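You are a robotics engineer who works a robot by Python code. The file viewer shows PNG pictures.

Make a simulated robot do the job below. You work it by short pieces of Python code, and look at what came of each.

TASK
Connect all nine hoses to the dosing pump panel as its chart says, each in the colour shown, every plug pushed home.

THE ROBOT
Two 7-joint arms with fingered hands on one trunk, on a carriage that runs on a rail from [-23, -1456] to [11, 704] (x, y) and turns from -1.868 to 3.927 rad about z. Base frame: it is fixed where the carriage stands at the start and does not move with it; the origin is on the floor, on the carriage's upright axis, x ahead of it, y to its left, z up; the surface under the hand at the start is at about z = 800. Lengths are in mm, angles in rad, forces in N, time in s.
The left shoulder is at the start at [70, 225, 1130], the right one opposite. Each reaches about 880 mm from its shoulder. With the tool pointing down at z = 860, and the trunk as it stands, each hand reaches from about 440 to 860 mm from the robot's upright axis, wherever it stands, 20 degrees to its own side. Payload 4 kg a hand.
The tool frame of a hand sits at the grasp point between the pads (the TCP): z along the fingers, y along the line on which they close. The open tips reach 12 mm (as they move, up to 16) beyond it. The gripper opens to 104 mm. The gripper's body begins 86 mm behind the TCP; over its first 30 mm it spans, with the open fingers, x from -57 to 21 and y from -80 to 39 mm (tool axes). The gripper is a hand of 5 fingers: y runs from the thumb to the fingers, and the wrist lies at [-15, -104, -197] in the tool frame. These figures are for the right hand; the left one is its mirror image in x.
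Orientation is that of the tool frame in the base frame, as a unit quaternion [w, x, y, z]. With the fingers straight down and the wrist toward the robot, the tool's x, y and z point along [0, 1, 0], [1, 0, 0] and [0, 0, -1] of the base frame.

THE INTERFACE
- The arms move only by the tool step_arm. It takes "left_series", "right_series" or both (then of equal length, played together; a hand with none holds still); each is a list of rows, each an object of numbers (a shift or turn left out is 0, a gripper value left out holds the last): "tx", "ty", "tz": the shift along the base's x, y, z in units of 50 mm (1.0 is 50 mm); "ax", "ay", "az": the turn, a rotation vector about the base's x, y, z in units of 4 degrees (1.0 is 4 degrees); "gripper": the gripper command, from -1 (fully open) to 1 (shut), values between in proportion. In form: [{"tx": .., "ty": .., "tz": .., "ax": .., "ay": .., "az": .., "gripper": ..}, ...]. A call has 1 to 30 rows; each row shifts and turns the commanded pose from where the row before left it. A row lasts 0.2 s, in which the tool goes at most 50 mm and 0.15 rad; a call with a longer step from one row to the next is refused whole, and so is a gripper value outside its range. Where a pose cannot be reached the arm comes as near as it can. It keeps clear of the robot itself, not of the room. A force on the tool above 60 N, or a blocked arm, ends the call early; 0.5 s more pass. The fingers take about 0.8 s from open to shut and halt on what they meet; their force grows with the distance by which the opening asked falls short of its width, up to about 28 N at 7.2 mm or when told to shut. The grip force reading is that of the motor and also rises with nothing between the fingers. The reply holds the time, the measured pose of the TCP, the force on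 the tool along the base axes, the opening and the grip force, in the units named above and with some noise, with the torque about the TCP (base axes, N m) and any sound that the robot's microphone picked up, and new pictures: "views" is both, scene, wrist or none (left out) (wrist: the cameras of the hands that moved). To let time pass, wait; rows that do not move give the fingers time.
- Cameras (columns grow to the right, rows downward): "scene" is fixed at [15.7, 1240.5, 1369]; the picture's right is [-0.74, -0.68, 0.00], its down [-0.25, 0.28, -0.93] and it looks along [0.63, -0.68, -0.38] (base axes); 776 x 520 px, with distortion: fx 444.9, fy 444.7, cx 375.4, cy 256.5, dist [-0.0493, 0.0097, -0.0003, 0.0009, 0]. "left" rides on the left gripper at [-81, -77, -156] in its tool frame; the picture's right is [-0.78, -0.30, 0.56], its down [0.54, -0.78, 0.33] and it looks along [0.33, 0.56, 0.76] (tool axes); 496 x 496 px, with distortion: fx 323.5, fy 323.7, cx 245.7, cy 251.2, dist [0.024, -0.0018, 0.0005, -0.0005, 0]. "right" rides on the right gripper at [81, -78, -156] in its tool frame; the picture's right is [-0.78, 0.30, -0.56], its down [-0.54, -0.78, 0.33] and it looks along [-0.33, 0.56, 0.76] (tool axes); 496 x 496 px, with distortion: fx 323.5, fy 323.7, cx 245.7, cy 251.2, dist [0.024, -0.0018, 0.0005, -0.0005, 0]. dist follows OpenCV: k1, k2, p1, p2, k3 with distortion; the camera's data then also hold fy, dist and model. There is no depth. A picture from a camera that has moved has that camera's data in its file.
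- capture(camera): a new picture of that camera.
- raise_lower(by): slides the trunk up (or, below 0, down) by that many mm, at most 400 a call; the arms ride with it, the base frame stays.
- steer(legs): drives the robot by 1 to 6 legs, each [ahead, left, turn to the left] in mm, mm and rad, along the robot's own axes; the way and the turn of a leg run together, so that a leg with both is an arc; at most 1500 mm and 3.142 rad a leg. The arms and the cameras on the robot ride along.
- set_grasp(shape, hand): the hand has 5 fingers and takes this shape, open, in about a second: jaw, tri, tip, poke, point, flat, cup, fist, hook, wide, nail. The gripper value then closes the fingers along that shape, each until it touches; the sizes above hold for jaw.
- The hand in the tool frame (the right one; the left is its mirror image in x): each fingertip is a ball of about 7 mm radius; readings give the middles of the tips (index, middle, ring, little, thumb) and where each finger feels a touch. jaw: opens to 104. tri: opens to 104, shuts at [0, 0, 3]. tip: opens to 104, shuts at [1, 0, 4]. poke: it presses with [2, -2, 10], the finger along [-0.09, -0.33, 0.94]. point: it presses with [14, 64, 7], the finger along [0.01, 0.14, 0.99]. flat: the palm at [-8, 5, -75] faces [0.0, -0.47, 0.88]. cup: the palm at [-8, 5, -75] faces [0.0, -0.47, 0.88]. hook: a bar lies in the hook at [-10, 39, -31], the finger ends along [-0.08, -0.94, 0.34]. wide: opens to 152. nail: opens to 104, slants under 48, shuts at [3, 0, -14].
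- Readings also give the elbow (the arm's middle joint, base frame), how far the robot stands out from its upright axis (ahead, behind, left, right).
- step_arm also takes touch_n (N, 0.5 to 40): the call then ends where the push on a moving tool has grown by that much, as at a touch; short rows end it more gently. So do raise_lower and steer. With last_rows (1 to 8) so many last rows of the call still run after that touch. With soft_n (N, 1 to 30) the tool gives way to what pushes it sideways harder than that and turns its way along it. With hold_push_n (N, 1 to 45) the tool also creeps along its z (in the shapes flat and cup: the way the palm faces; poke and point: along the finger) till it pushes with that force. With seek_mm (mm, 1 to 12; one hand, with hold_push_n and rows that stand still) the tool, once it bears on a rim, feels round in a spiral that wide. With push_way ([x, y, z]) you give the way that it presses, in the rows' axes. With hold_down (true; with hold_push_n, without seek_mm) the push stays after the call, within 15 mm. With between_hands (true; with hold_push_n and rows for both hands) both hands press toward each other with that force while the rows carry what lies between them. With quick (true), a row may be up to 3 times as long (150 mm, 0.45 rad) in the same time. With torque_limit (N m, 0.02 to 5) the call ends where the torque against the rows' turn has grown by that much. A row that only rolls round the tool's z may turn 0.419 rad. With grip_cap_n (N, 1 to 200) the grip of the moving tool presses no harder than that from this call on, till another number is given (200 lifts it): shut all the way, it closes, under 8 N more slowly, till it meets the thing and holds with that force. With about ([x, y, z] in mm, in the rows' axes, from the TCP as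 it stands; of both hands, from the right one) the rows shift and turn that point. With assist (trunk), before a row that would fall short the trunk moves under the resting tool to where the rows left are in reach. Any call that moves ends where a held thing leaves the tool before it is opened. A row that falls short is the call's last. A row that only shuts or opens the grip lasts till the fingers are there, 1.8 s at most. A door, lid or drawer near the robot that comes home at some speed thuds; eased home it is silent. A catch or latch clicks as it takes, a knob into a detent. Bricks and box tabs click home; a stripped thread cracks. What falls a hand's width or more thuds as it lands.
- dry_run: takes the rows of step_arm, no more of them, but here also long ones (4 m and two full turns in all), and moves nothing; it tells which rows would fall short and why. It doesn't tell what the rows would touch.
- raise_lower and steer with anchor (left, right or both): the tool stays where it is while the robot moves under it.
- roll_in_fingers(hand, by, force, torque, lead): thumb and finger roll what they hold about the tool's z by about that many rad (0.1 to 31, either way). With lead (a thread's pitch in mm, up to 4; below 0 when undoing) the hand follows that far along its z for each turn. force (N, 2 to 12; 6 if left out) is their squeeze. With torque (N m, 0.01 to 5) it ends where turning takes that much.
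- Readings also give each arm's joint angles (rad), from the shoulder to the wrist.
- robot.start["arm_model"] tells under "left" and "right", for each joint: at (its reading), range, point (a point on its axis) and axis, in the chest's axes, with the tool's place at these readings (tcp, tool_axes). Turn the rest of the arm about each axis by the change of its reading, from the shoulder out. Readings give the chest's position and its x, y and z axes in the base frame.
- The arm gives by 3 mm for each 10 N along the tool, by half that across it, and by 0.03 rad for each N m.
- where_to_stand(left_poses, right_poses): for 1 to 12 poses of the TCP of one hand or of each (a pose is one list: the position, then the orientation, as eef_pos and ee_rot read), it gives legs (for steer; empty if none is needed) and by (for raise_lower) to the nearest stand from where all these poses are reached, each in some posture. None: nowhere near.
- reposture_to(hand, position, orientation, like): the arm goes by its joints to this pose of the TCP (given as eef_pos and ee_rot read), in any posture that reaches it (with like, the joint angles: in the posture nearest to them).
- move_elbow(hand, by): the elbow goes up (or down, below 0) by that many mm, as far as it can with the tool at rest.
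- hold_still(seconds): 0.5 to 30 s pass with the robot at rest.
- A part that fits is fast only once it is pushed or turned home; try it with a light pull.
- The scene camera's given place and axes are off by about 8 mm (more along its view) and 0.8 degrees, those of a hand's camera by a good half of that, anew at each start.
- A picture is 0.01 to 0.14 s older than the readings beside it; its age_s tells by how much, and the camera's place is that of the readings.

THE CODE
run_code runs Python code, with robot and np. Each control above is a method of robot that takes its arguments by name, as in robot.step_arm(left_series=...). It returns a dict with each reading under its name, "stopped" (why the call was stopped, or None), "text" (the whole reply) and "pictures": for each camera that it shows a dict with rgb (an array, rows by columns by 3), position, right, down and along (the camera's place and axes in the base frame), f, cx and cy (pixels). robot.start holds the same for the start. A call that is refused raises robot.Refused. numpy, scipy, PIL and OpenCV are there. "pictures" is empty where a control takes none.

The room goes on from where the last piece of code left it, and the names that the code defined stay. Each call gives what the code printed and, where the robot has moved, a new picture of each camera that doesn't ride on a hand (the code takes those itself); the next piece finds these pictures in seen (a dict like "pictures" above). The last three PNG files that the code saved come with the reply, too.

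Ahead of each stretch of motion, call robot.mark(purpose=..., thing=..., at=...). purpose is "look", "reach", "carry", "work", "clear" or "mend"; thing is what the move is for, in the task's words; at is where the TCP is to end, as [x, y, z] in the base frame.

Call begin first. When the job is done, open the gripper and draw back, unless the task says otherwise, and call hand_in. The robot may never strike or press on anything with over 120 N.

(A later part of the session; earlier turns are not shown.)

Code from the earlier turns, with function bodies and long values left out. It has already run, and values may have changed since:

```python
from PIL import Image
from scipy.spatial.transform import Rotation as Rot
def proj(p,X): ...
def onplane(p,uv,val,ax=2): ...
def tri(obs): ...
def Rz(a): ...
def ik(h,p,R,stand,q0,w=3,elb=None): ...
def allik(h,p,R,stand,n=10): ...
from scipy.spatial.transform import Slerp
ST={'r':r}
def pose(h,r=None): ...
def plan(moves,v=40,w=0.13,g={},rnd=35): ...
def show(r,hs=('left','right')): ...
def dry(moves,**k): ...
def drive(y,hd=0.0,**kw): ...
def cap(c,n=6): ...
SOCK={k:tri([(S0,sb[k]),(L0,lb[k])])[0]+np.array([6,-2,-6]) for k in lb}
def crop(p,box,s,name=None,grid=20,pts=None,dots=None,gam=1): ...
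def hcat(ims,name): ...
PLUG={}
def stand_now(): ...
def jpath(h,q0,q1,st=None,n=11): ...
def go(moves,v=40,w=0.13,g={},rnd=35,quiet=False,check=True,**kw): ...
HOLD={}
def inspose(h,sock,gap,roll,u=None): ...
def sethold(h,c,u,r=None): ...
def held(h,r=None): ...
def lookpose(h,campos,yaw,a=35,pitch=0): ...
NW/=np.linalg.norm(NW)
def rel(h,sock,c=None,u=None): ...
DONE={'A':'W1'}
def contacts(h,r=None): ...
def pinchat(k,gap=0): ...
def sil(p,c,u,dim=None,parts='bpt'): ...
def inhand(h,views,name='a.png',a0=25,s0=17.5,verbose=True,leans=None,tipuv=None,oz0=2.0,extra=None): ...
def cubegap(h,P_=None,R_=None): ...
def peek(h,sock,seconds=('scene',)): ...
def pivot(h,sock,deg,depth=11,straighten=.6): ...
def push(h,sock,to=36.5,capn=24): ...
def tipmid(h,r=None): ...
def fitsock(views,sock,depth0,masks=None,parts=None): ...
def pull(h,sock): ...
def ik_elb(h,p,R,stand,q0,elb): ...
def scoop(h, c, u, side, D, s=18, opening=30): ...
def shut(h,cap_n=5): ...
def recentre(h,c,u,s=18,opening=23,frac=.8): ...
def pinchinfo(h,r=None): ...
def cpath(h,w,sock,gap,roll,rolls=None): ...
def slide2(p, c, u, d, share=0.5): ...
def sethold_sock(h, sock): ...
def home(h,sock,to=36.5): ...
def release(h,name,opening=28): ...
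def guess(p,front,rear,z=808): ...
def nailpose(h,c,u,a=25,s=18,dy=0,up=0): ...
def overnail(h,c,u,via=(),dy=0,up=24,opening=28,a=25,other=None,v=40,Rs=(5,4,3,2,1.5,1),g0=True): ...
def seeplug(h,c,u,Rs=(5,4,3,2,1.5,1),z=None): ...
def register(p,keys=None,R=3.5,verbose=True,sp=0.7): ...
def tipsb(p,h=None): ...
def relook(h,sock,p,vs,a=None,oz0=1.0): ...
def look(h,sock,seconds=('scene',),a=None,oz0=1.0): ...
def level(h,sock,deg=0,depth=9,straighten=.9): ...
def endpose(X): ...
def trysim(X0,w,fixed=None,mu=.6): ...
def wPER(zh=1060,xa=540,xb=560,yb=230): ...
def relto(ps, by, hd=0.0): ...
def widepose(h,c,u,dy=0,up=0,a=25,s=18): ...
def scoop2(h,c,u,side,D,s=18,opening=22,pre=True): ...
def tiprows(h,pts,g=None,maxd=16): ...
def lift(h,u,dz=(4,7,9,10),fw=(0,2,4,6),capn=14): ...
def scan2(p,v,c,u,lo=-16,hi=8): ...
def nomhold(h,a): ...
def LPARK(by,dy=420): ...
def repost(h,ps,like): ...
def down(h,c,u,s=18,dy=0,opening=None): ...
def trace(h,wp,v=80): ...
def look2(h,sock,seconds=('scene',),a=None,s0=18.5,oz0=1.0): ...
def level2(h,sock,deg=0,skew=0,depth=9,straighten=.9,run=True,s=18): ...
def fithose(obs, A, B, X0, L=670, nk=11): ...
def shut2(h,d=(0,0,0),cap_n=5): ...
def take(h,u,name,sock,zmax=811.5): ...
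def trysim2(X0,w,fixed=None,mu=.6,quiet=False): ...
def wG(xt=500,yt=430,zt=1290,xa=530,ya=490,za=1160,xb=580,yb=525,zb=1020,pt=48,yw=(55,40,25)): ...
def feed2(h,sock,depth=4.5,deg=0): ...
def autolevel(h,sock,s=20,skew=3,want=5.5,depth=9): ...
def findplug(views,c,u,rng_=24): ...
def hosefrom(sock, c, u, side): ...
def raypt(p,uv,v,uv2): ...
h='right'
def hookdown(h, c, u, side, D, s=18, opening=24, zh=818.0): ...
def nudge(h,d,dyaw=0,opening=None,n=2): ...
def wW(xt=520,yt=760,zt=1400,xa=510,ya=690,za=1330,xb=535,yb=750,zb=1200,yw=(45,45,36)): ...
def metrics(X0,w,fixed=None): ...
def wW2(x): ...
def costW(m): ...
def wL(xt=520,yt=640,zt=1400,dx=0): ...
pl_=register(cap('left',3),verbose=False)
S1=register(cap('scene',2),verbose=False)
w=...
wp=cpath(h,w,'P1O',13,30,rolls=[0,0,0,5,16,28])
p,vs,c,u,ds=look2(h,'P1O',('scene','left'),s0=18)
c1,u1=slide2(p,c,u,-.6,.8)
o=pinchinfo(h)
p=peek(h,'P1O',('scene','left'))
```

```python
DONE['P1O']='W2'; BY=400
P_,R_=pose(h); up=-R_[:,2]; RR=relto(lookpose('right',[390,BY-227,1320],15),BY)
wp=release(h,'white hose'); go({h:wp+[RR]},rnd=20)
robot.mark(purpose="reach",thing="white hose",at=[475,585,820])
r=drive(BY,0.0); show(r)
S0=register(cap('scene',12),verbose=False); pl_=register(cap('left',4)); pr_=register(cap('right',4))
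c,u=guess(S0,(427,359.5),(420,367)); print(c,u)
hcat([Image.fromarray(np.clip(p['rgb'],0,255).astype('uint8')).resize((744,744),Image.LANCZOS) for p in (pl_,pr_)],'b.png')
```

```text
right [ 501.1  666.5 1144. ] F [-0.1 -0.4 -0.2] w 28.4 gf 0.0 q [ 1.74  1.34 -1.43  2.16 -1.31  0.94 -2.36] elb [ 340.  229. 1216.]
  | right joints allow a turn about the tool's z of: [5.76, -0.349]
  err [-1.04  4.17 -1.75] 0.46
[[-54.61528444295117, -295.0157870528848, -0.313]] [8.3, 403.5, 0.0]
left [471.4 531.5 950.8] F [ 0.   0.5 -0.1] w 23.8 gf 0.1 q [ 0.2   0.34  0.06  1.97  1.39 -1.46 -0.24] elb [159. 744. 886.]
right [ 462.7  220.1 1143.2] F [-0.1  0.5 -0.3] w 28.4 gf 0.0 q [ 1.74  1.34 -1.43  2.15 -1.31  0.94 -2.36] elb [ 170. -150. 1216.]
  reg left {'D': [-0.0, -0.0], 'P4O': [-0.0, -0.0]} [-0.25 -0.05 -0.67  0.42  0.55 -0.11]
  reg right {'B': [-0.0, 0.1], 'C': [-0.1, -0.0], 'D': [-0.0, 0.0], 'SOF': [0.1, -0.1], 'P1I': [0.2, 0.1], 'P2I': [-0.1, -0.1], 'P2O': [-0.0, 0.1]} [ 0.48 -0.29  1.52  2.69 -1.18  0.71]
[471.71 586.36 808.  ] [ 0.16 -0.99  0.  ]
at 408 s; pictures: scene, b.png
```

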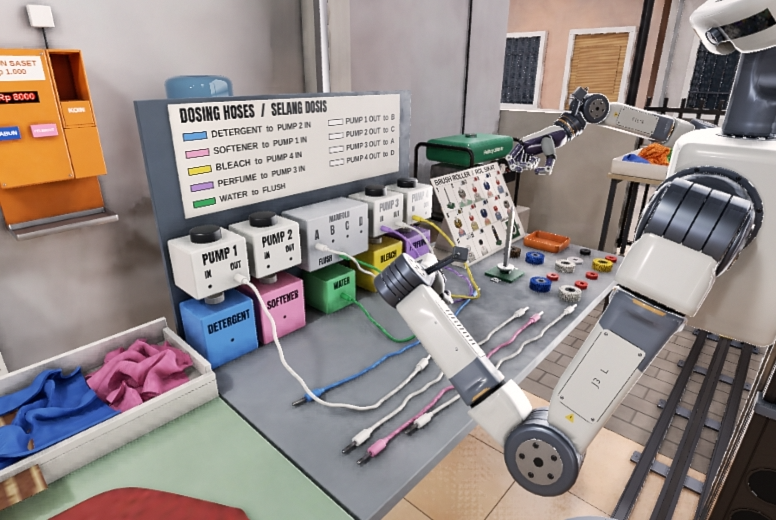

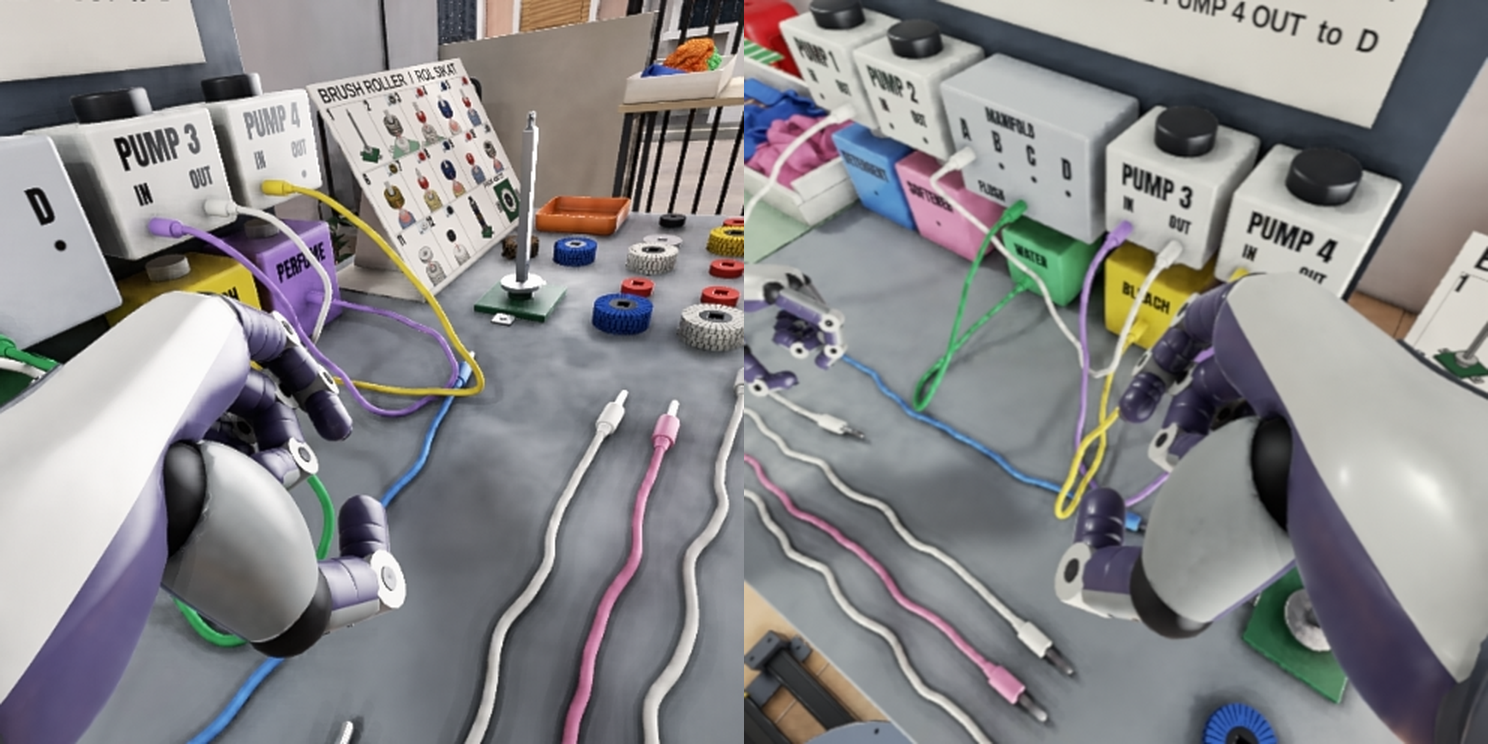

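```python
h='left'; c,u,i=findplug([pr_,S0],c,u,12); print(c,u,i['rms'],i['n']); tg=nailpose(h,c,u,25,18,3,24)
go({h:[(tg[0]+[-3,-8,55],tg[1]),tg]},g={h:24}); c,u,p=seeplug(h,c,u)
```

```text
[473.23 592.93 807.99] [ 0.15 -0.99  0.  ] [0.23, 0.27] [38, 48]
left [473.9 606.2 819. ] F [ 0.2  0.9 -0.5] w 23.8 gf 0.1 q [-0.1   0.25  0.04  2.13  0.46 -1.29  0.42] elb [ 63. 713. 870.]
  | left joints allow a turn about the tool's z of: [3.84, -1.222]
  err [-0.77 -0.85  1.38] 0.18
plug [473.35 591.85 808.01] [ 0.18 -0.98  0.  ] yaw -79.5 [0.26] [58] tips [491.33 613.55 831.02] [452.97 607.83 832.37]
at 411 s; pictures: scene, a.png
```

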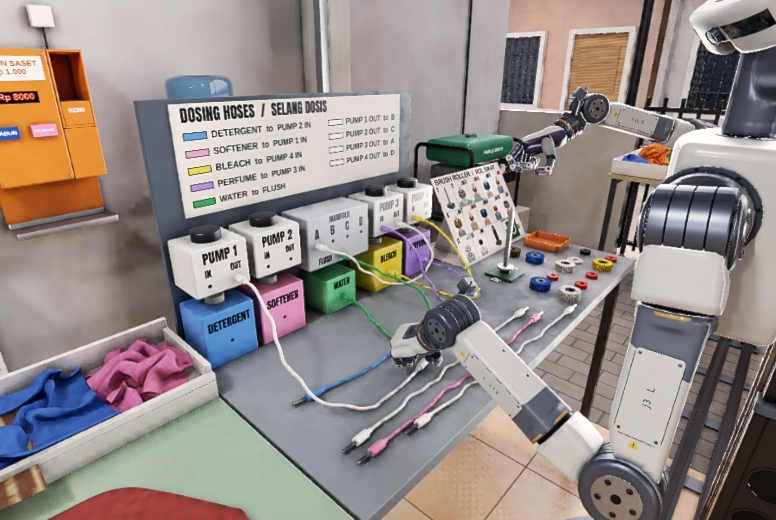

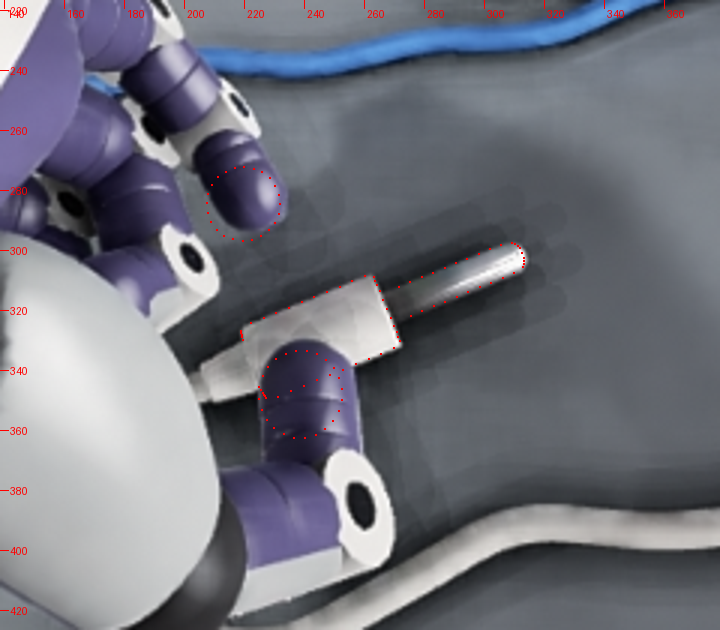

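```python
down(h,c,u,18,dy=1.5,opening=21); p=take(h,u,'white hose','B')
if p is not None:
    c0,u0=c,u; c,u=held(h); pin=c-18*u; XW=hosefrom('P1O',c0,u0,0)
    eB=[([705,562,1025],0,8),(pinchat('B',41),0,0),(pinchat('B',0),0,0)]; Xs=[XW]
    for w in [[(pin+[5,-5,70],-76,18),([520,570,1020],-50,26),([620,555,1065],-18,22)],[(pin+[5,0,70],-76,18),([530,600,1020],-42,26),([630,575,1065],-12,22)]]:
        X,fr=trysim2(XW,[(c0-18*u0,-80,0)]+w+eB,(SOCK['P1O'],NW)); Xs.append(X)
    print(X[::3].round())
    wp=cpath(h,w+eB[:1],'B',13,-16); dry({h:wp},v=34); trace(h,wp)
```

```text
tips [488.3 610.7 807.2] [453.  606.6 809.3] touch [[491.1, 614.0, 800.9], None, None, None, None] F [0.4, -0.8, 0.2] w 20.6 gf 0.0 ["stopped in row 8 (left hand): the force on the tool changed by as much as was asked; the commanded pose now lies on the row's line, as far along as the tool got"]
 mid [470.66 608.65 808.23] want [471.55 609.77 808.  ]
  tips [482.3 610.2 808.2] [457.7 606.4 808.3] touch [[480.8, 610.3, 806.4], None, None, None, [464.1, 608.5, 808.6]] F [-0.2, 0.3, 2.4] w 10.7 gf 4.5 []
 mid [469.99 608.34 808.24]
  tips [486.1 597.  835.7] [460.9 594.4 836.3] touch [[482.2, 596.6, 836.3], None, None, None, [467.0, 596.1, 836.4]] F [-0.5, -0.5, 1.3] w 10.3 gf 6.3 []
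  alts [(90.0, 20.5, 0.3), (90.0, 20.4, 0.3), (90.0, 20.5, 0.2), (90.0, 20.5, 0.2), (90.0, 20.5, 0.3), (89.9, 20.5, 0.2)]
tip [481.83 551.04 839.43] pitch 4.5 yaw -80.9 | lean,skew,grip,oy,oz [20.45  0.36 16.8   1.27  0.3 ]
  pinch: out [-0.5 -0.3] tips [ -4.   11.1 -13.5] [ -3.1 -14.2 -14.3] w 10.3 gf 6.3
(array([783., 827., 987.]), -1) yaw max 6.2 end -2.2 | pitch max 40.3 end -32.4 [-1. -2. -3. -4. -6. -3. -2.] [-17. -19. -16. -29. -25. -31. -32.] minx 454 end x 783..783 y max 827
(array([783., 827., 987.]), -1) yaw max 5.3 end -2.3 | pitch max 43.0 end -32.3 [-0. -2. -3. -2. -5. -2. -2.] [-17. -20. -18. -29. -27. -35. -32.] minx 454 end x 783..783 y max 827
[[779. 566. 996.]
 [720. 567. 991.]
 [669. 574. 963.]
 [630. 594. 923.]
 [602. 631. 887.]
 [589. 685. 868.]
 [597. 743. 875.]
 [621. 788. 904.]
 [658. 815. 942.]
 [706. 826. 975.]
 [764. 827. 987.]]
17 rows: every row is in reach
left fingertips at the last pose, as now bent (base frame): [[721.0, 577.0, 1000.0], [694.0, 555.0, 1033.0], [676.0, 553.0, 1033.0], [663.0, 551.0, 1032.0], [720.0, 553.0, 993.0]]
[479. 592. 857.] [ 0.13  0.99 -0.56  2.2   0.48 -0.88  1.33] e 0.0 m 0.32 elb [ 118.  906. 1008.] wr [ 349.  684. 1014.]
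[493. 592. 916.] [ 0.03  0.86 -0.32  2.3   0.4  -0.99  1.43] e 0.0 m 0.21 elb [100. 881. 973.] wr [ 336.  678. 1050.]
[516. 593. 962.] [ 0.12  0.65 -0.3   2.37  0.18 -1.29  1.55] e 0.0 m 0.14 elb [127. 830. 931.] wr [ 336.  643. 1086.]
[ 541.  594. 1006.] [ 0.23  0.29 -0.26  2.37 -0.14 -1.56  1.44] e 0.0 m 0.15 elb [168. 721. 886.] wr [ 350.  600. 1121.]
[ 585.  586. 1030.] [ 0.39  0.03 -0.32  2.18 -0.52 -1.68  1.41] e 0.0 m 0.33 elb [223. 632. 894.] wr [ 399.  541. 1146.]
[ 632.  577. 1047.] [ 0.58 -0.1  -0.37  1.89 -0.8  -1.77  1.51] e 0.0 m 0.24 elb [276. 586. 929.] wr [ 467.  484. 1165.]
[ 685.  569. 1027.] [ 0.79 -0.18 -0.37  1.45 -0.88 -1.84  1.65] e 0.0 m 0.17 elb [324. 562. 978.] wr [ 559.  441. 1160.]
[ 715.  568. 1000.] [ 0.93 -0.19 -0.39  1.11 -0.83 -1.87  1.73] e 0.0 m 0.14 elb [ 353.  558. 1017.] wr [ 618.  424. 1141.]
[722. 571. 982.] [ 0.99 -0.18 -0.43  0.97 -0.76 -1.87  1.74] e 0.0 m 0.14 elb [ 363.  561. 1031.] wr [ 636.  423. 1126.]
at 417 s; pictures: scene, a.png
```

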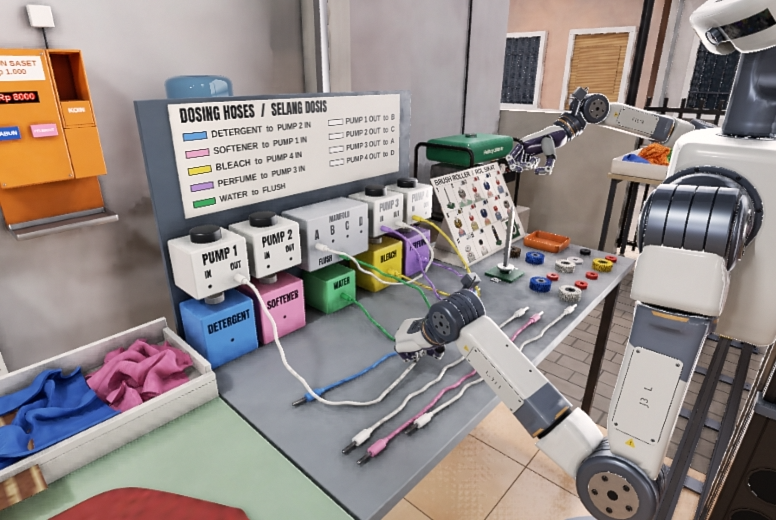

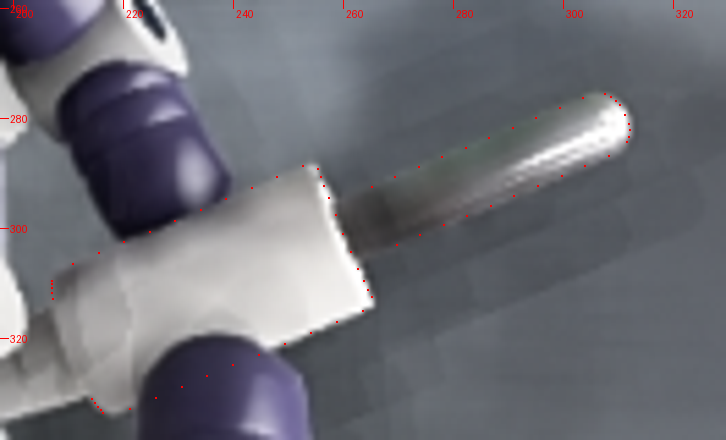

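```python
w=[(pin+[5,0,70],-76,18),([530,600,1020],-42,30),([630,575,1060],-12,30),([705,562,1020],0,10)]
wp=cpath(h,w,'B',13,-16); go({h:wp},v=34,g={h:0},grip_cap_n=14); pinchinfo(h)
p,vs,c,u,ds=look2(h,'B',('scene','right'),s0=17.5)
```

```text
left [723.4 572.4 983.1] F [ 0.8  0.6 -0.7] w 8.4 gf 5.7 q [ 1.05 -0.06 -0.68  0.98 -0.47 -1.95  1.85] elb [ 377.  597. 1044.]
  | left_touch: [[-3.8, 5.5, -12.7], -, -, -, [-2.7, -8.0, -14.6]]
  | left joints allow a turn about the tool's z of: [3.84, -0.698]
  err [0.95 1.63 1.  ] 0.22
  pinch: out [ 1.3 -0.1] tips [ -3.   10.7 -14.4] [ -3.1 -14.2 -14.3] w 8.4 gf 5.7
  reg left {'B': [0.1, 0.1], 'C': [0.0, -0.1], 'P2I': [-0.2, 0.0]} [-1.1  -0.64 -0.83 -0.23  0.   -2.67]
[('scene', 6, None), ('right', 3, array([-0.15, -0.13,  0.66,  0.42, -0.5 ,  1.62]))]
  alts [(74.8, 9.7, 4.1), (73.9, 10.4, 3.8), (65.7, 15.3, 1.5), (65.1, 15.5, 1.5), (60.4, 18.9, 1.9), (59.9, 20.1, 1.8)]
tip [ 765.88  566.15 1000.47] pitch 10.0 yaw -4.4 | lean,skew,grip,oy,oz [ 9.73 -0.25 16.41  2.44  4.13]
rel [-13.5    0.29   4.9 ] [-3.46  9.92]
scan scene 5.3 [ 8  6  5  3  2  3  4  6  6  5  4  5  7  9 10 12 11 12 12 12 11  9  7  4  3]
scan right 4.3 [10 11 12 12 12 11 13 12 10 10 11 11 11 11 11 12 12 13 13 13 14 14 14 14 14]
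at 421 s; pictures: scene, a.png
```

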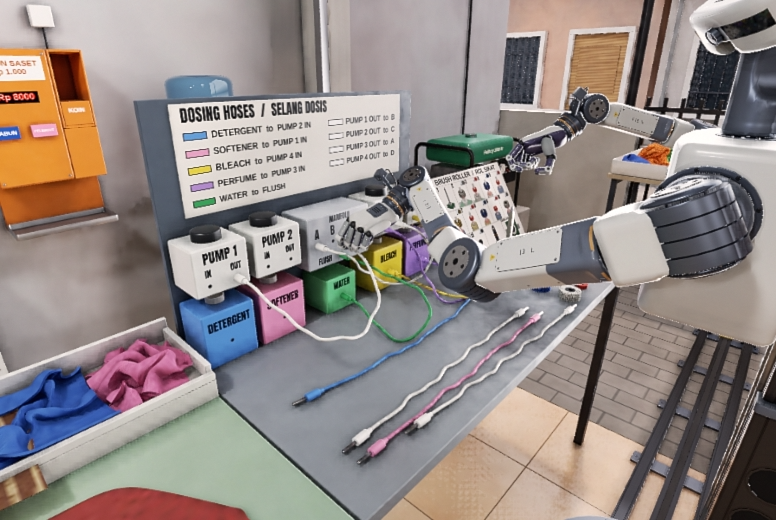

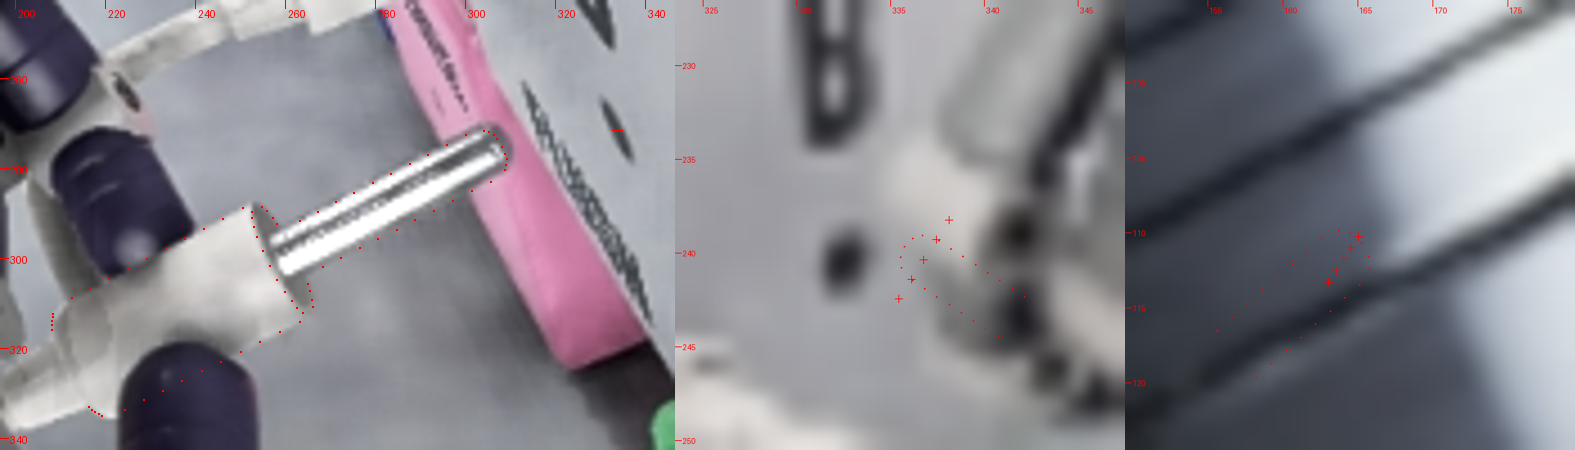

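```python
def tiedfit(h,p,sock,a0=11,s0=17.5,oz=1.2,leans=(7,10,13),name='a.png'):
    T=tipsb(p,h); mid=(T[0]+T[4])/2; P_,R_=pose(h,p['r'])
    def ex(c,u):
        e3=np.cross(u,R_[:,1]); e3*=np.sign(e3@R_[:,2]); e3/=np.linalg.norm(e3); return np.array([((c-mid)@e3-oz)/.5])
    c,u=inhand(h,[p],a0=a0,s0=s0,leans=leans,name=None,oz0=oz,extra=ex); print('rel',*rel(h,sock,c,u)); m=proj(p,c+8*u)
    crop(p,(m[0]-70,m[1]-45,m[0]+70,m[1]+45),7,name,20,proj(p,SOCK[sock]),sil(p,c,u,None,p['parts'])[0]); return c,u
p=register(cap(h,10)); c2,u2=tiedfit(h,p,'B',oz=1.3)
```

```text
reg left {'B': [0.1, 0.1], 'C': [0.0, -0.1], 'P2I': [-0.2, 0.0]} [-1.11 -0.64 -0.81 -0.2   0.   -2.66]
  alts [(75.5, 9.9, 1.0), (75.4, 9.9, 1.0), (73.8, 10.7, 1.4), (73.7, 10.4, 1.3), (73.7, 10.4, 1.3), (62.0, 13.7, 1.3)]
tip [ 766.25  564.37 1003.19] pitch 10.2 yaw -3.2 | lean,skew,grip,oy,oz [ 9.88  0.93 17.39  0.53  1.04]
rel [-13.11  -1.48   7.62] [-2.28 10.1 ]
at 421 s; pictures: a.png
```

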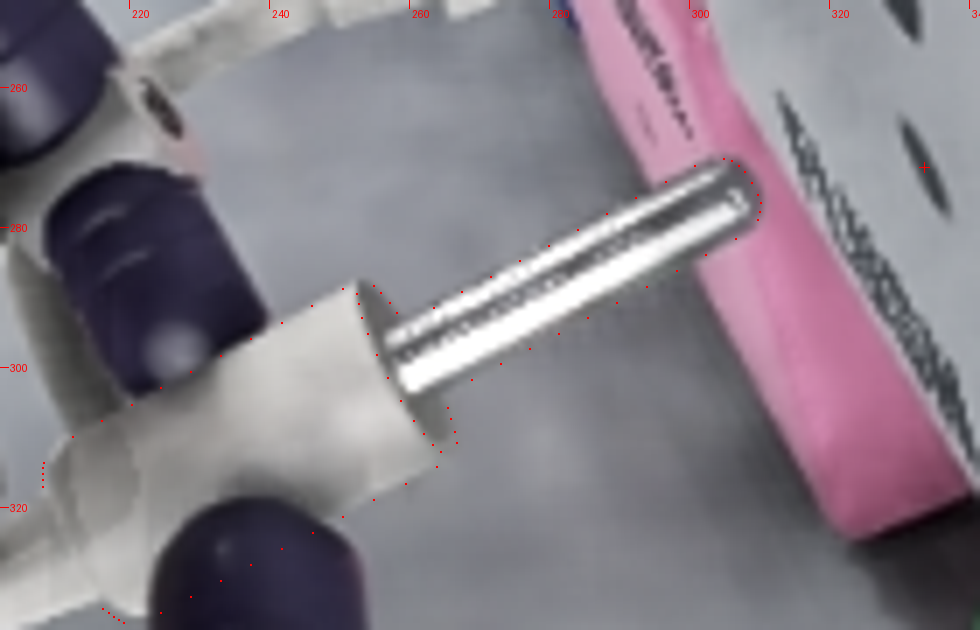

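```python
c1,u1=slide2(p,c2,u2,.4,1); sethold(h,c1,u1,p['r'])
robot.mark(purpose="work",thing="white hose",at=pinchat('B',0).round().tolist())
feed2(h,'B',5,0); contacts(h); p=peek(h,'B',('scene',))
```

```text
cube at depth -0.7
at the hole [-4.36 -1.48  0.83] [-2.28 10.1 ]
fed [ 3.89 -1.26 -1.1 ] [-2.41 10.2 ] [-0.5, -0.1, -0.2] [] cube 1.0
  tips [738.4 578.6 991.5] [737.9 554.6 984.6] touch [[739.0, 574.5, 989.1], None, None, None, [738.5, 560.5, 985.8]] F [-0.5, -0.1, -0.2] w 8.6 gf 6.4 []
at 424 s; pictures: scene, a.png
```

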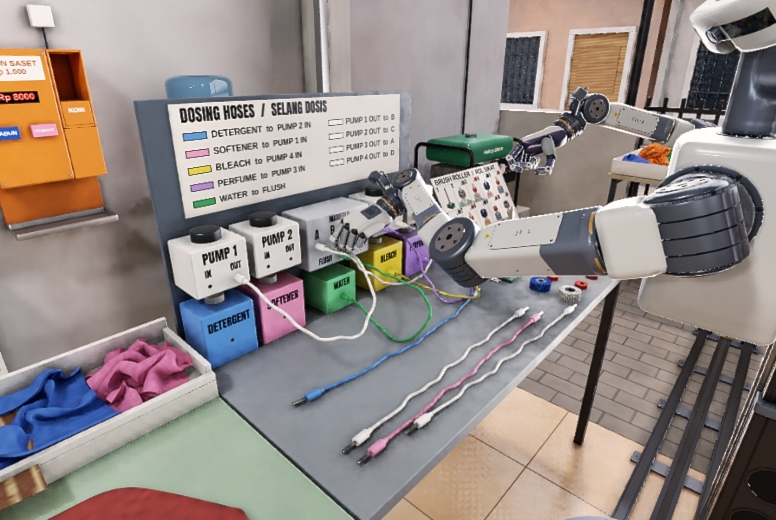

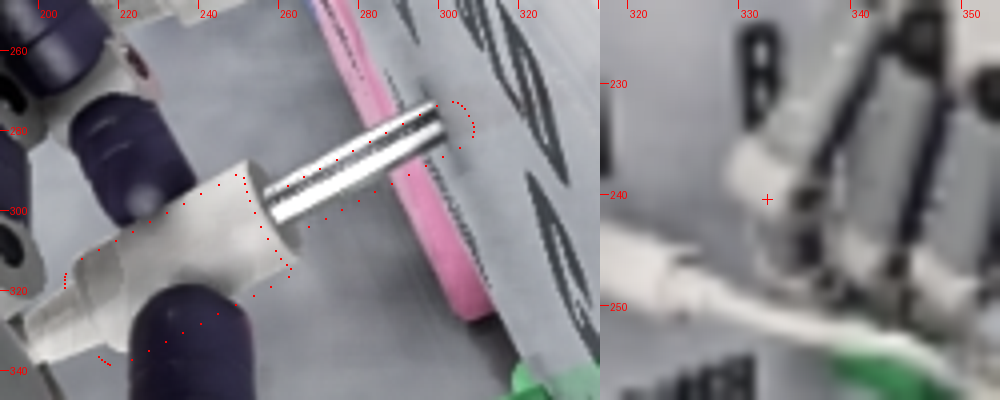

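```python
level2(h,'B',3,0,s=17.5); o=pinchinfo(h)
if o is not None and o<2.6:
    t=robot.dry_run(**plan({h:[(pose(h)[0]+30*NW,None)]}))['text']; print(t[:200])
    if 'every row' in t: ok=home(h,'B'); print(ok,cubegap(h),ST['r'][h+'_joint angles'])
contacts(h); p=peek(h,'B',('scene',))
```

```text
cube along [np.float64(1.0), np.float64(2.4), np.float64(3.8), np.float64(5.3), np.float64(6.7)] at 35: -19.3 lat [-0.01 -0.64  8.51]
level [ 9.14  0.19 -0.1 ] [0.18 1.25] [0.4, 0.2, -0.7] cube 6.2 []
  pinch: out [1.6 0.2] tips [ -3.   10.7 -14.4] [ -3.1 -14.2 -14.3] w 8.6 gf 6.9
  pinch: out [1.6 0.2] tips [ -3.   10.7 -14.4] [ -3.1 -14.2 -14.3] w 8.6 gf 6.9
every row is in reach
left fingertips at the last pose, as now bent (base frame): [[773.0, 578.0, 1000.0], [745.0, 556.0, 1032.0], [726.0, 555.0, 1031.0], [714.0, 553.0, 1029.0], [772.0, 554.0, 994.0]
  pinch: out [3.  1.2] tips [ -4.    8.9 -14.3] [ -2.5 -13.4 -14.3] w 7.5 gf 24.1
half [18.54  0.15 -1.21] [-10.7, 0.9, 0.5] []
  pinch: out [1.2 2.1] tips [ -4.3  10.2 -12. ] [ -0.7 -12.8 -15. ] w 7.4 gf 24.0
push [31.75 -0.55  0.1 ] [-14.44, 1.07, -1.99] ['heard: snap']
pull [27.13  0.34 -1.13] [7.18, -0.76, -0.06] []
True (np.float64(-11.491552854755156), array([ 772.67,  434.63, 1143.53])) [1.306, -0.003, -1.183, 0.731, 0.113, -1.815, 2.145]
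  tips [762.8 576.6 999.3] [761.3 553.8 994.5] touch [[763.6, 572.7, 996.3], None, None, None, [761.2, 558.5, 994.0]] F [6.8, -1.2, -0.5] w 6.7 gf 24.4 []
at 429 s; pictures: scene, a.png
```

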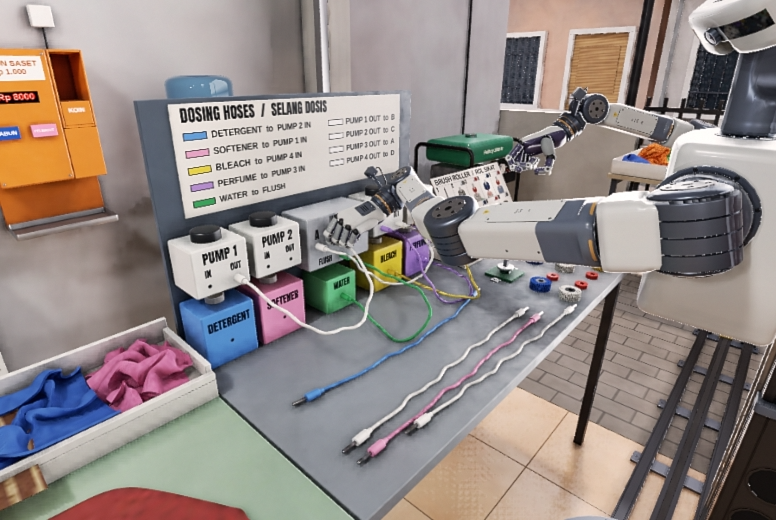

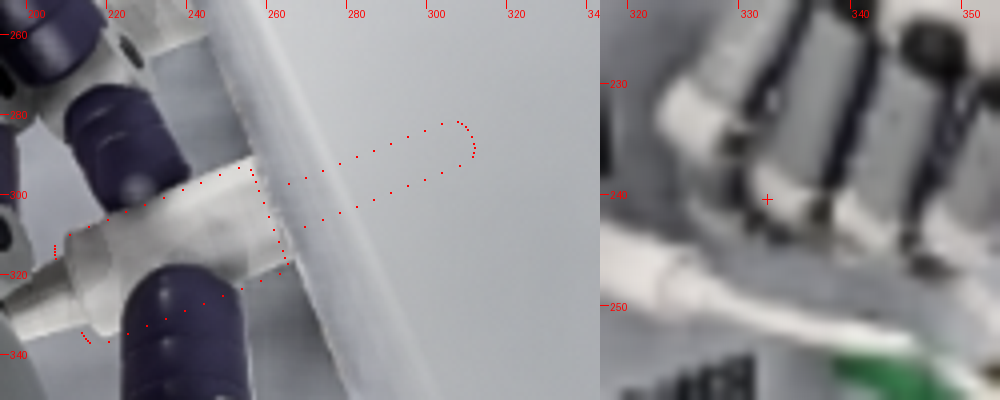

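```python
DONE['B']='W2'
HOLD['right']=nomhold('right',31)
for hd in (.5,.6,.7):
    for roll in (0,10):
        print(hd,roll); allik('right',*inspose('right','DET',-35,roll),(700,hd,1200),4)
print('pick'); allik('right',*nailpose('right',*PLUG['BLUl']),(700,.6,1200),5)
LPR=relto(lookpose('left',[290,1040,1085],-22,35,22),702,.32); print(LPR[0])
P_,R_=pose(h); up=-R_[:,2]; Rm=Slerp([0,1],Rot.from_matrix([R_,LPR[1]]))(.65).as_matrix()
dry({h:[(P_+25*up-4*NW,None),(P_+60*up-55*NW,None),([500,545,1065],Rm),LPR]},rnd=20)
```

```text
0.5 0
    none
0.5 10
    [ 1.32 -0.04 -1.84  0.29 -2.08  1.41 -0.32] m 0.25 elb [ 445.  722. 1110.] wr [ 664.  936. 1014.]
0.6 0
    [ 1.14 -0.19  0.63  0.31  1.66  1.46 -0.63] m 0.21 elb [ 416.  774. 1073.] wr [664. 963. 998.]
0.6 10
    [ 0.95 -0.08  0.01  0.67 -0.74 -1.58  2.45] m 0.32 elb [ 411.  739. 1019.] wr [ 664.  935. 1014.]
0.7 0
    [ 1.37  0.3  -1.96  0.67 -2.04  1.59 -0.16] m 0.42 elb [ 503.  717. 1126.] wr [664. 963. 998.]
    [ 0.93 -0.08  0.24  0.67 -1.06 -1.6   2.37] m 0.32 elb [ 406.  774. 1014.] wr [664. 963. 998.]
0.7 10
    [ 0.85 -0.07  0.24  0.87 -0.9  -1.59  2.32] m 0.33 elb [396. 761. 991.] wr [ 664.  935. 1014.]
    [ 1.4   0.43 -1.91  0.87 -2.03  1.5  -0.04] m 0.51 elb [ 522.  677. 1140.] wr [ 664.  936. 1013.]
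    [ 0.88 -0.16  0.45  0.87  2.04  1.5  -0.87] m 0.24 elb [ 382.  783. 1000.] wr [ 664.  936. 1013.]
pick
    [ 0.18  0.67 -0.51  1.95  0.19 -1.13  1.4 ] m 0.56 elb [358. 423. 934.] wr [474. 720. 967.]
[467.51 530.77 952.29]
22 rows: every row is in reach
left fingertips at the last pose, as now bent (base frame): [[472.0, 531.0, 969.0], [478.0, 574.0, 993.0], [489.0, 587.0, 988.0], [496.0, 597.0, 984.0], [455.0, 547.0, 961.0]]
at 429 s; pictures: scene
```

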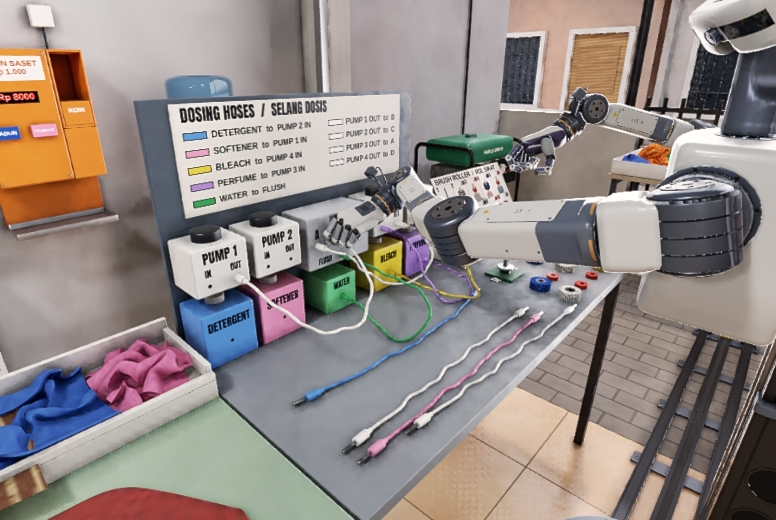

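```python
STD=(702,.72); LPW=lookpose('left',[235,1090,1085],-14,35,22); LPR=relto(LPW,*STD); print(LPW[0],LPR[0]); allik('left',*LPW,(700,.72,1200),6)
Rm=Slerp([0,1],Rot.from_matrix([R_,LPR[1]]))(.6).as_matrix()
tail=[([500,500,1065],Rm),LPR]
t=robot.dry_run(**plan({h:[(P_+25*up-4*NW,None),(P_+60*up-55*NW,None)]+tail},rnd=20))['text']; print(t[:300])
if 'every row' in t:
    wp=release(h,'white hose',23); go({h:wp+tail},rnd=20)
    r=ST['r']; el=np.array(r['left_elbow']); x0,y0,h0=r['robot x, y, heading']; print('elbow at the far stand',Rz(STD[1]-h0)@(el-[x0,y0,0])+[12,702,0])
```

```text
[ 362.01 1034.5   952.29] [490.52 422.73 952.29]
    [ 0.62  0.56 -0.66  1.73  1.7  -1.06 -0.3 ] m 0.78 elb [ -65. 1165.  970.] wr [ 243. 1193. 1055.]
    [ 1.47  0.79 -1.87  1.73 -0.32  0.47  2.18] m 0.70 elb [ -52. 1252. 1168.] wr [ 243. 1194. 1055.]
every row is in reach
left fingertips at the last pose, as now bent (base frame): [[495.0, 422.0, 968.0], [511.0, 462.0, 992.0], [526.0, 472.0, 988.0], [536.0, 479.0, 984.0], [482.0, 442.0, 961.0]]
left [491.6 423.2 950.4] F [0.3 0.  0.4] w 23.5 gf 0.1 q [ 1.78  0.66 -2.33  1.75  0.48  0.49  1.53] elb [ 351.  829. 1245.]
  | left joints allow a turn about the tool's z of: [5.585, -3.665]
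  err [ 1.08  0.47 -1.89] 0.22
elbow at the far stand [ -11.27 1247.96 1245.  ]
at 436 s; pictures: scene
```

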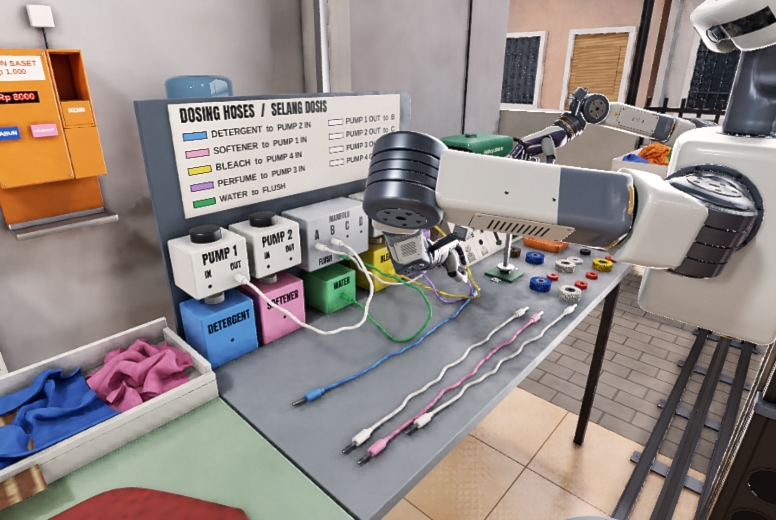

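```python
r=robot.move_elbow(hand='left',by=-290); ST['r']=r; show(r,('left',))
el=np.array(r['left_elbow']); x0,y0,h0=r['robot x, y, heading']; print('elbow at the far stand',Rz(STD[1]-h0)@(el-[x0,y0,0])+[12,702,0])
```

```text
left [491.5 422.9 950.9] F [ 1.1 -0.2  0. ] w 23.5 gf 0.1 q [ 0.7   0.66 -0.81  1.75 -1.33  0.94  2.82] elb [263. 829. 996.]
  | left hand out of reach, approached as far as the arm can: row 1
elbow at the far stand [ -76.86 1190.04  995.6 ]
at 439 s; pictures: scene
```

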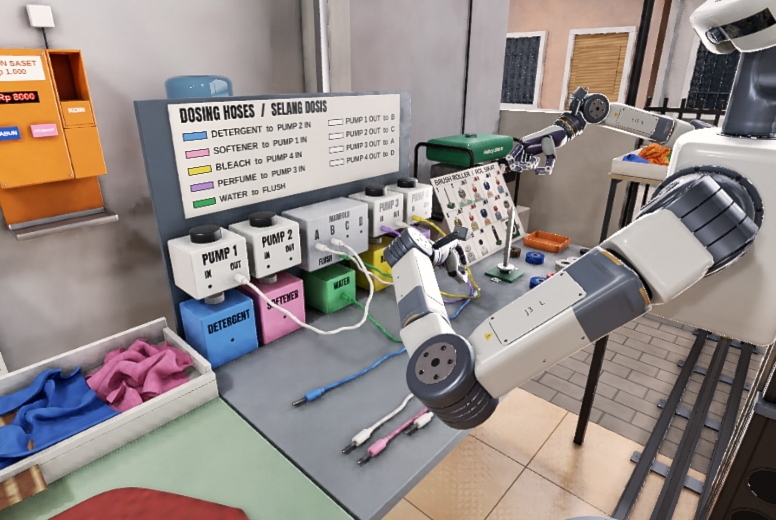

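```python
q0=np.array(ST['r']['left_joint angles'])
LPW2=lookpose('left',[235,1060,1100],-14,35,22); LPR2=relto(LPW2,*STD)
q1,e,el=ik_elb('left',*LPR2,stand_now(),np.array([.4,.3,-.2,1.8,1.4,-1.4,-.3]),[200,720,880]); print(q1,e,el,LPR2[0]); jpath('left',q0,q1)
x0,y0,h0=ST['r']['robot x, y, heading']; print(Rz(STD[1]-h0)@(el-[x0,y0,0])+[12,702,0])
print('same branch, other poses')
for cam,yaw in [([260,1000,1100],0),([280,1000,1100],10),([250,1020,1150],20)]:
    ps=lookpose('left',cam,yaw,35,22); q,e,m,pts=ik('left',*ps,(700,.72,1200),q0); print(ps[0].round(),q,round(e,1),'elb',pts[3].round(),'wr',pts[5].round())
```

```text
[ 0.43  0.24 -0.3   1.84  1.37 -1.41 -0.21] 0.025753696704821503 [231.67 704.61 906.35] [470.84 400.17 967.29]
  tcp [489. 423. 951.] wr [ 505.  621. 1054.] elb [265. 826. 996.]
  tcp [ 514.  393. 1025.] wr [ 504.  613. 1058.] elb [265. 815. 986.]
  tcp [ 552.  391. 1089.] wr [ 502.  607. 1061.] elb [264. 803. 975.]
  tcp [ 597.  410. 1128.] wr [ 501.  602. 1064.] elb [262. 791. 965.]
  tcp [ 641.  438. 1133.] wr [ 499.  598. 1067.] elb [259. 780. 956.]
  tcp [ 671.  460. 1107.] wr [ 497.  595. 1069.] elb [256. 768. 946.]
  tcp [ 678.  465. 1061.] wr [ 495.  594. 1071.] elb [253. 755. 938.]
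  tcp [ 656.  453. 1012.] wr [ 493.  593. 1072.] elb [248. 743. 929.]
  tcp [609. 430. 976.] wr [ 491.  594. 1072.] elb [243. 730. 921.]
  tcp [543. 409. 962.] wr [ 489.  596. 1072.] elb [238. 717. 913.]
  tcp [471. 400. 967.] wr [ 486.  598. 1070.] elb [232. 705. 906.]
[ -18.76 1075.68  906.35]
same branch, other poses
[397. 977. 967.] [ 0.72  0.59 -0.92  1.95  1.25 -0.71  0.3 ] 0.0 elb [ -58. 1180.  989.] wr [ 243. 1102. 1070.]
[ 419. 1001.  967.] [ 0.73  0.59 -0.95  1.95  0.98 -0.67  0.59] 0.0 elb [ -54. 1182.  992.] wr [ 245. 1098. 1070.]
[ 386. 1045. 1017.] [ 0.77  0.74 -0.89  2.12  0.83 -0.76  0.9 ] 0.0 elb [ -91. 1206. 1022.] wr [ 199. 1110. 1120.]
at 439 s; pictures: none, as the robot has not moved
```

```python
LPW2=lookpose('left',[215,1045,1125],-14,35,22); LPR2=relto(LPW2,*STD)
q1,e,el=ik_elb('left',*LPR2,stand_now(),q1,[200,720,880]); print(q1,e,el,LPR2[0]); jpath('left',q0,q1)
try:
    r=repost('left',LPR2,q1); el=np.array(r['left_elbow']); print('elbow at the far stand',Rz(STD[1]-h0)@(el-[x0,y0,0])+[12,702,0])
except robot.Refused as e: print('refused',e)
```

```text
[ 0.42  0.25 -0.28  1.96  1.36 -1.44 -0.11] 0.02257887670720141 [226.56 706.96 904.28] [445.91 402.08 992.29]
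  tcp [489. 423. 951.] wr [ 505.  621. 1054.] elb [265. 826. 996.]
  tcp [ 511.  391. 1028.] wr [ 501.  612. 1060.] elb [264. 815. 986.]
  tcp [ 544.  388. 1096.] wr [ 497.  605. 1066.] elb [263. 804. 975.]
  tcp [ 586.  407. 1140.] wr [ 493.  599. 1071.] elb [261. 792. 965.]
  tcp [ 626.  434. 1149.] wr [ 489.  595. 1077.] elb [258. 780. 955.]
  tcp [ 655.  454. 1127.] wr [ 485.  592. 1081.] elb [254. 769. 945.]
  tcp [ 660.  458. 1085.] wr [ 480.  591. 1086.] elb [250. 757. 936.]
  tcp [ 638.  446. 1040.] wr [ 476.  592. 1089.] elb [245. 744. 928.]
  tcp [ 589.  424. 1005.] wr [ 471.  593. 1092.] elb [239. 732. 919.]
  tcp [521. 406. 990.] wr [ 466.  596. 1094.] elb [233. 720. 911.]
  tcp [446. 402. 992.] wr [ 461.  600. 1095.] elb [227. 707. 904.]
left [446.6 402.3 993.3] F [ 0.8 -0.4  0.5] w 23.5 gf 0.1 q [ 0.68  0.67 -0.76  1.97  1.66 -0.93 -0.07] elb [260. 828. 994.]
elbow at the far stand [ -79.   1186.56  994.2 ]
at 443 s; pictures: scene
```

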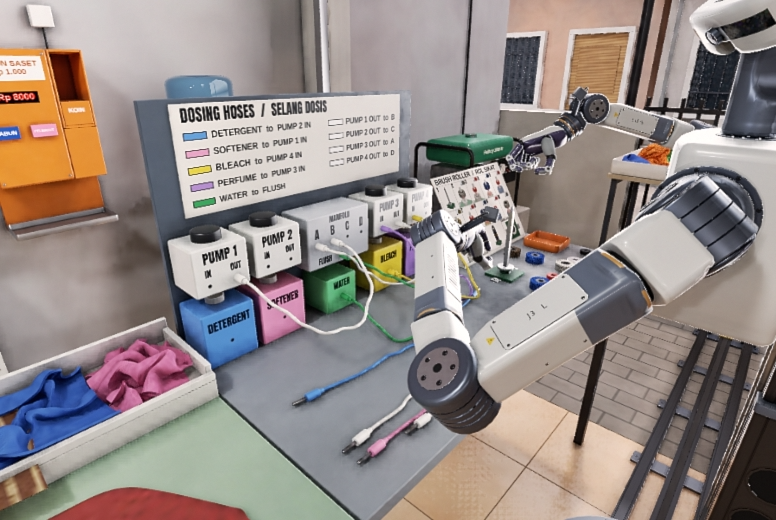

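```python
r=robot.move_elbow(hand='left',by=-85); ST['r']=r; show(r,('left',))
el=np.array(r['left_elbow']); ef=Rz(STD[1]-h0)@(el-[x0,y0,0])+[12,702,0]; print('elbow at the far stand',ef)
if ef[1]<1135:
    robot.mark(purpose="reach",thing="blue hose",at=[568,818,820]); r=drive(*STD); show(r)
    S0=register(cap('scene',12),verbose=False); pl_=register(cap('left',4)); pr_=register(cap('right',4))
    hcat([Image.fromarray(np.clip(p['rgb'],0,255).astype('uint8')).resize((744,744),Image.LANCZOS) for p in (pl_,pr_)],'b.png')
```

```text
left [445.4 402.8 991.9] F [0.1 0.2 0. ] w 23.5 gf 0.0 q [ 0.43  0.31 -0.33  1.97  1.4  -1.38 -0.09] elb [230. 723. 910.]
elbow at the far stand [ -32.16 1088.11  909.8 ]
[[111.24526312905694, 284.1764011148581, 0.72]] [9.0, 700.7, 0.701]
left [347.2 983.5 993.4] F [-0.2  0.3 -0.2] w 23.5 gf 0.0 q [ 0.43  0.31 -0.33  1.97  1.4  -1.38 -0.09] elb [ -26. 1095.  914.]
right [ 478.5  854.4 1145.4] F [-0.3  0.4  0. ] w 28.4 gf 0.0 q [ 1.71  1.34 -1.4   2.15 -1.31  0.95 -2.36] elb [ 494.  392. 1216.]
  reg left {'C': [-0.0, -0.0], 'D': [-0.0, 0.1], 'DET': [0.1, -0.0], 'SOF': [0.0, -0.0], 'P1I': [0.0, -0.1], 'P2I': [-0.1, -0.1], 'P2O': [-0.1, 0.1]} [-1.1   0.87 -0.83 -0.67  0.85  0.13]
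  reg right {} None
at 447 s; pictures: scene, b.png
```

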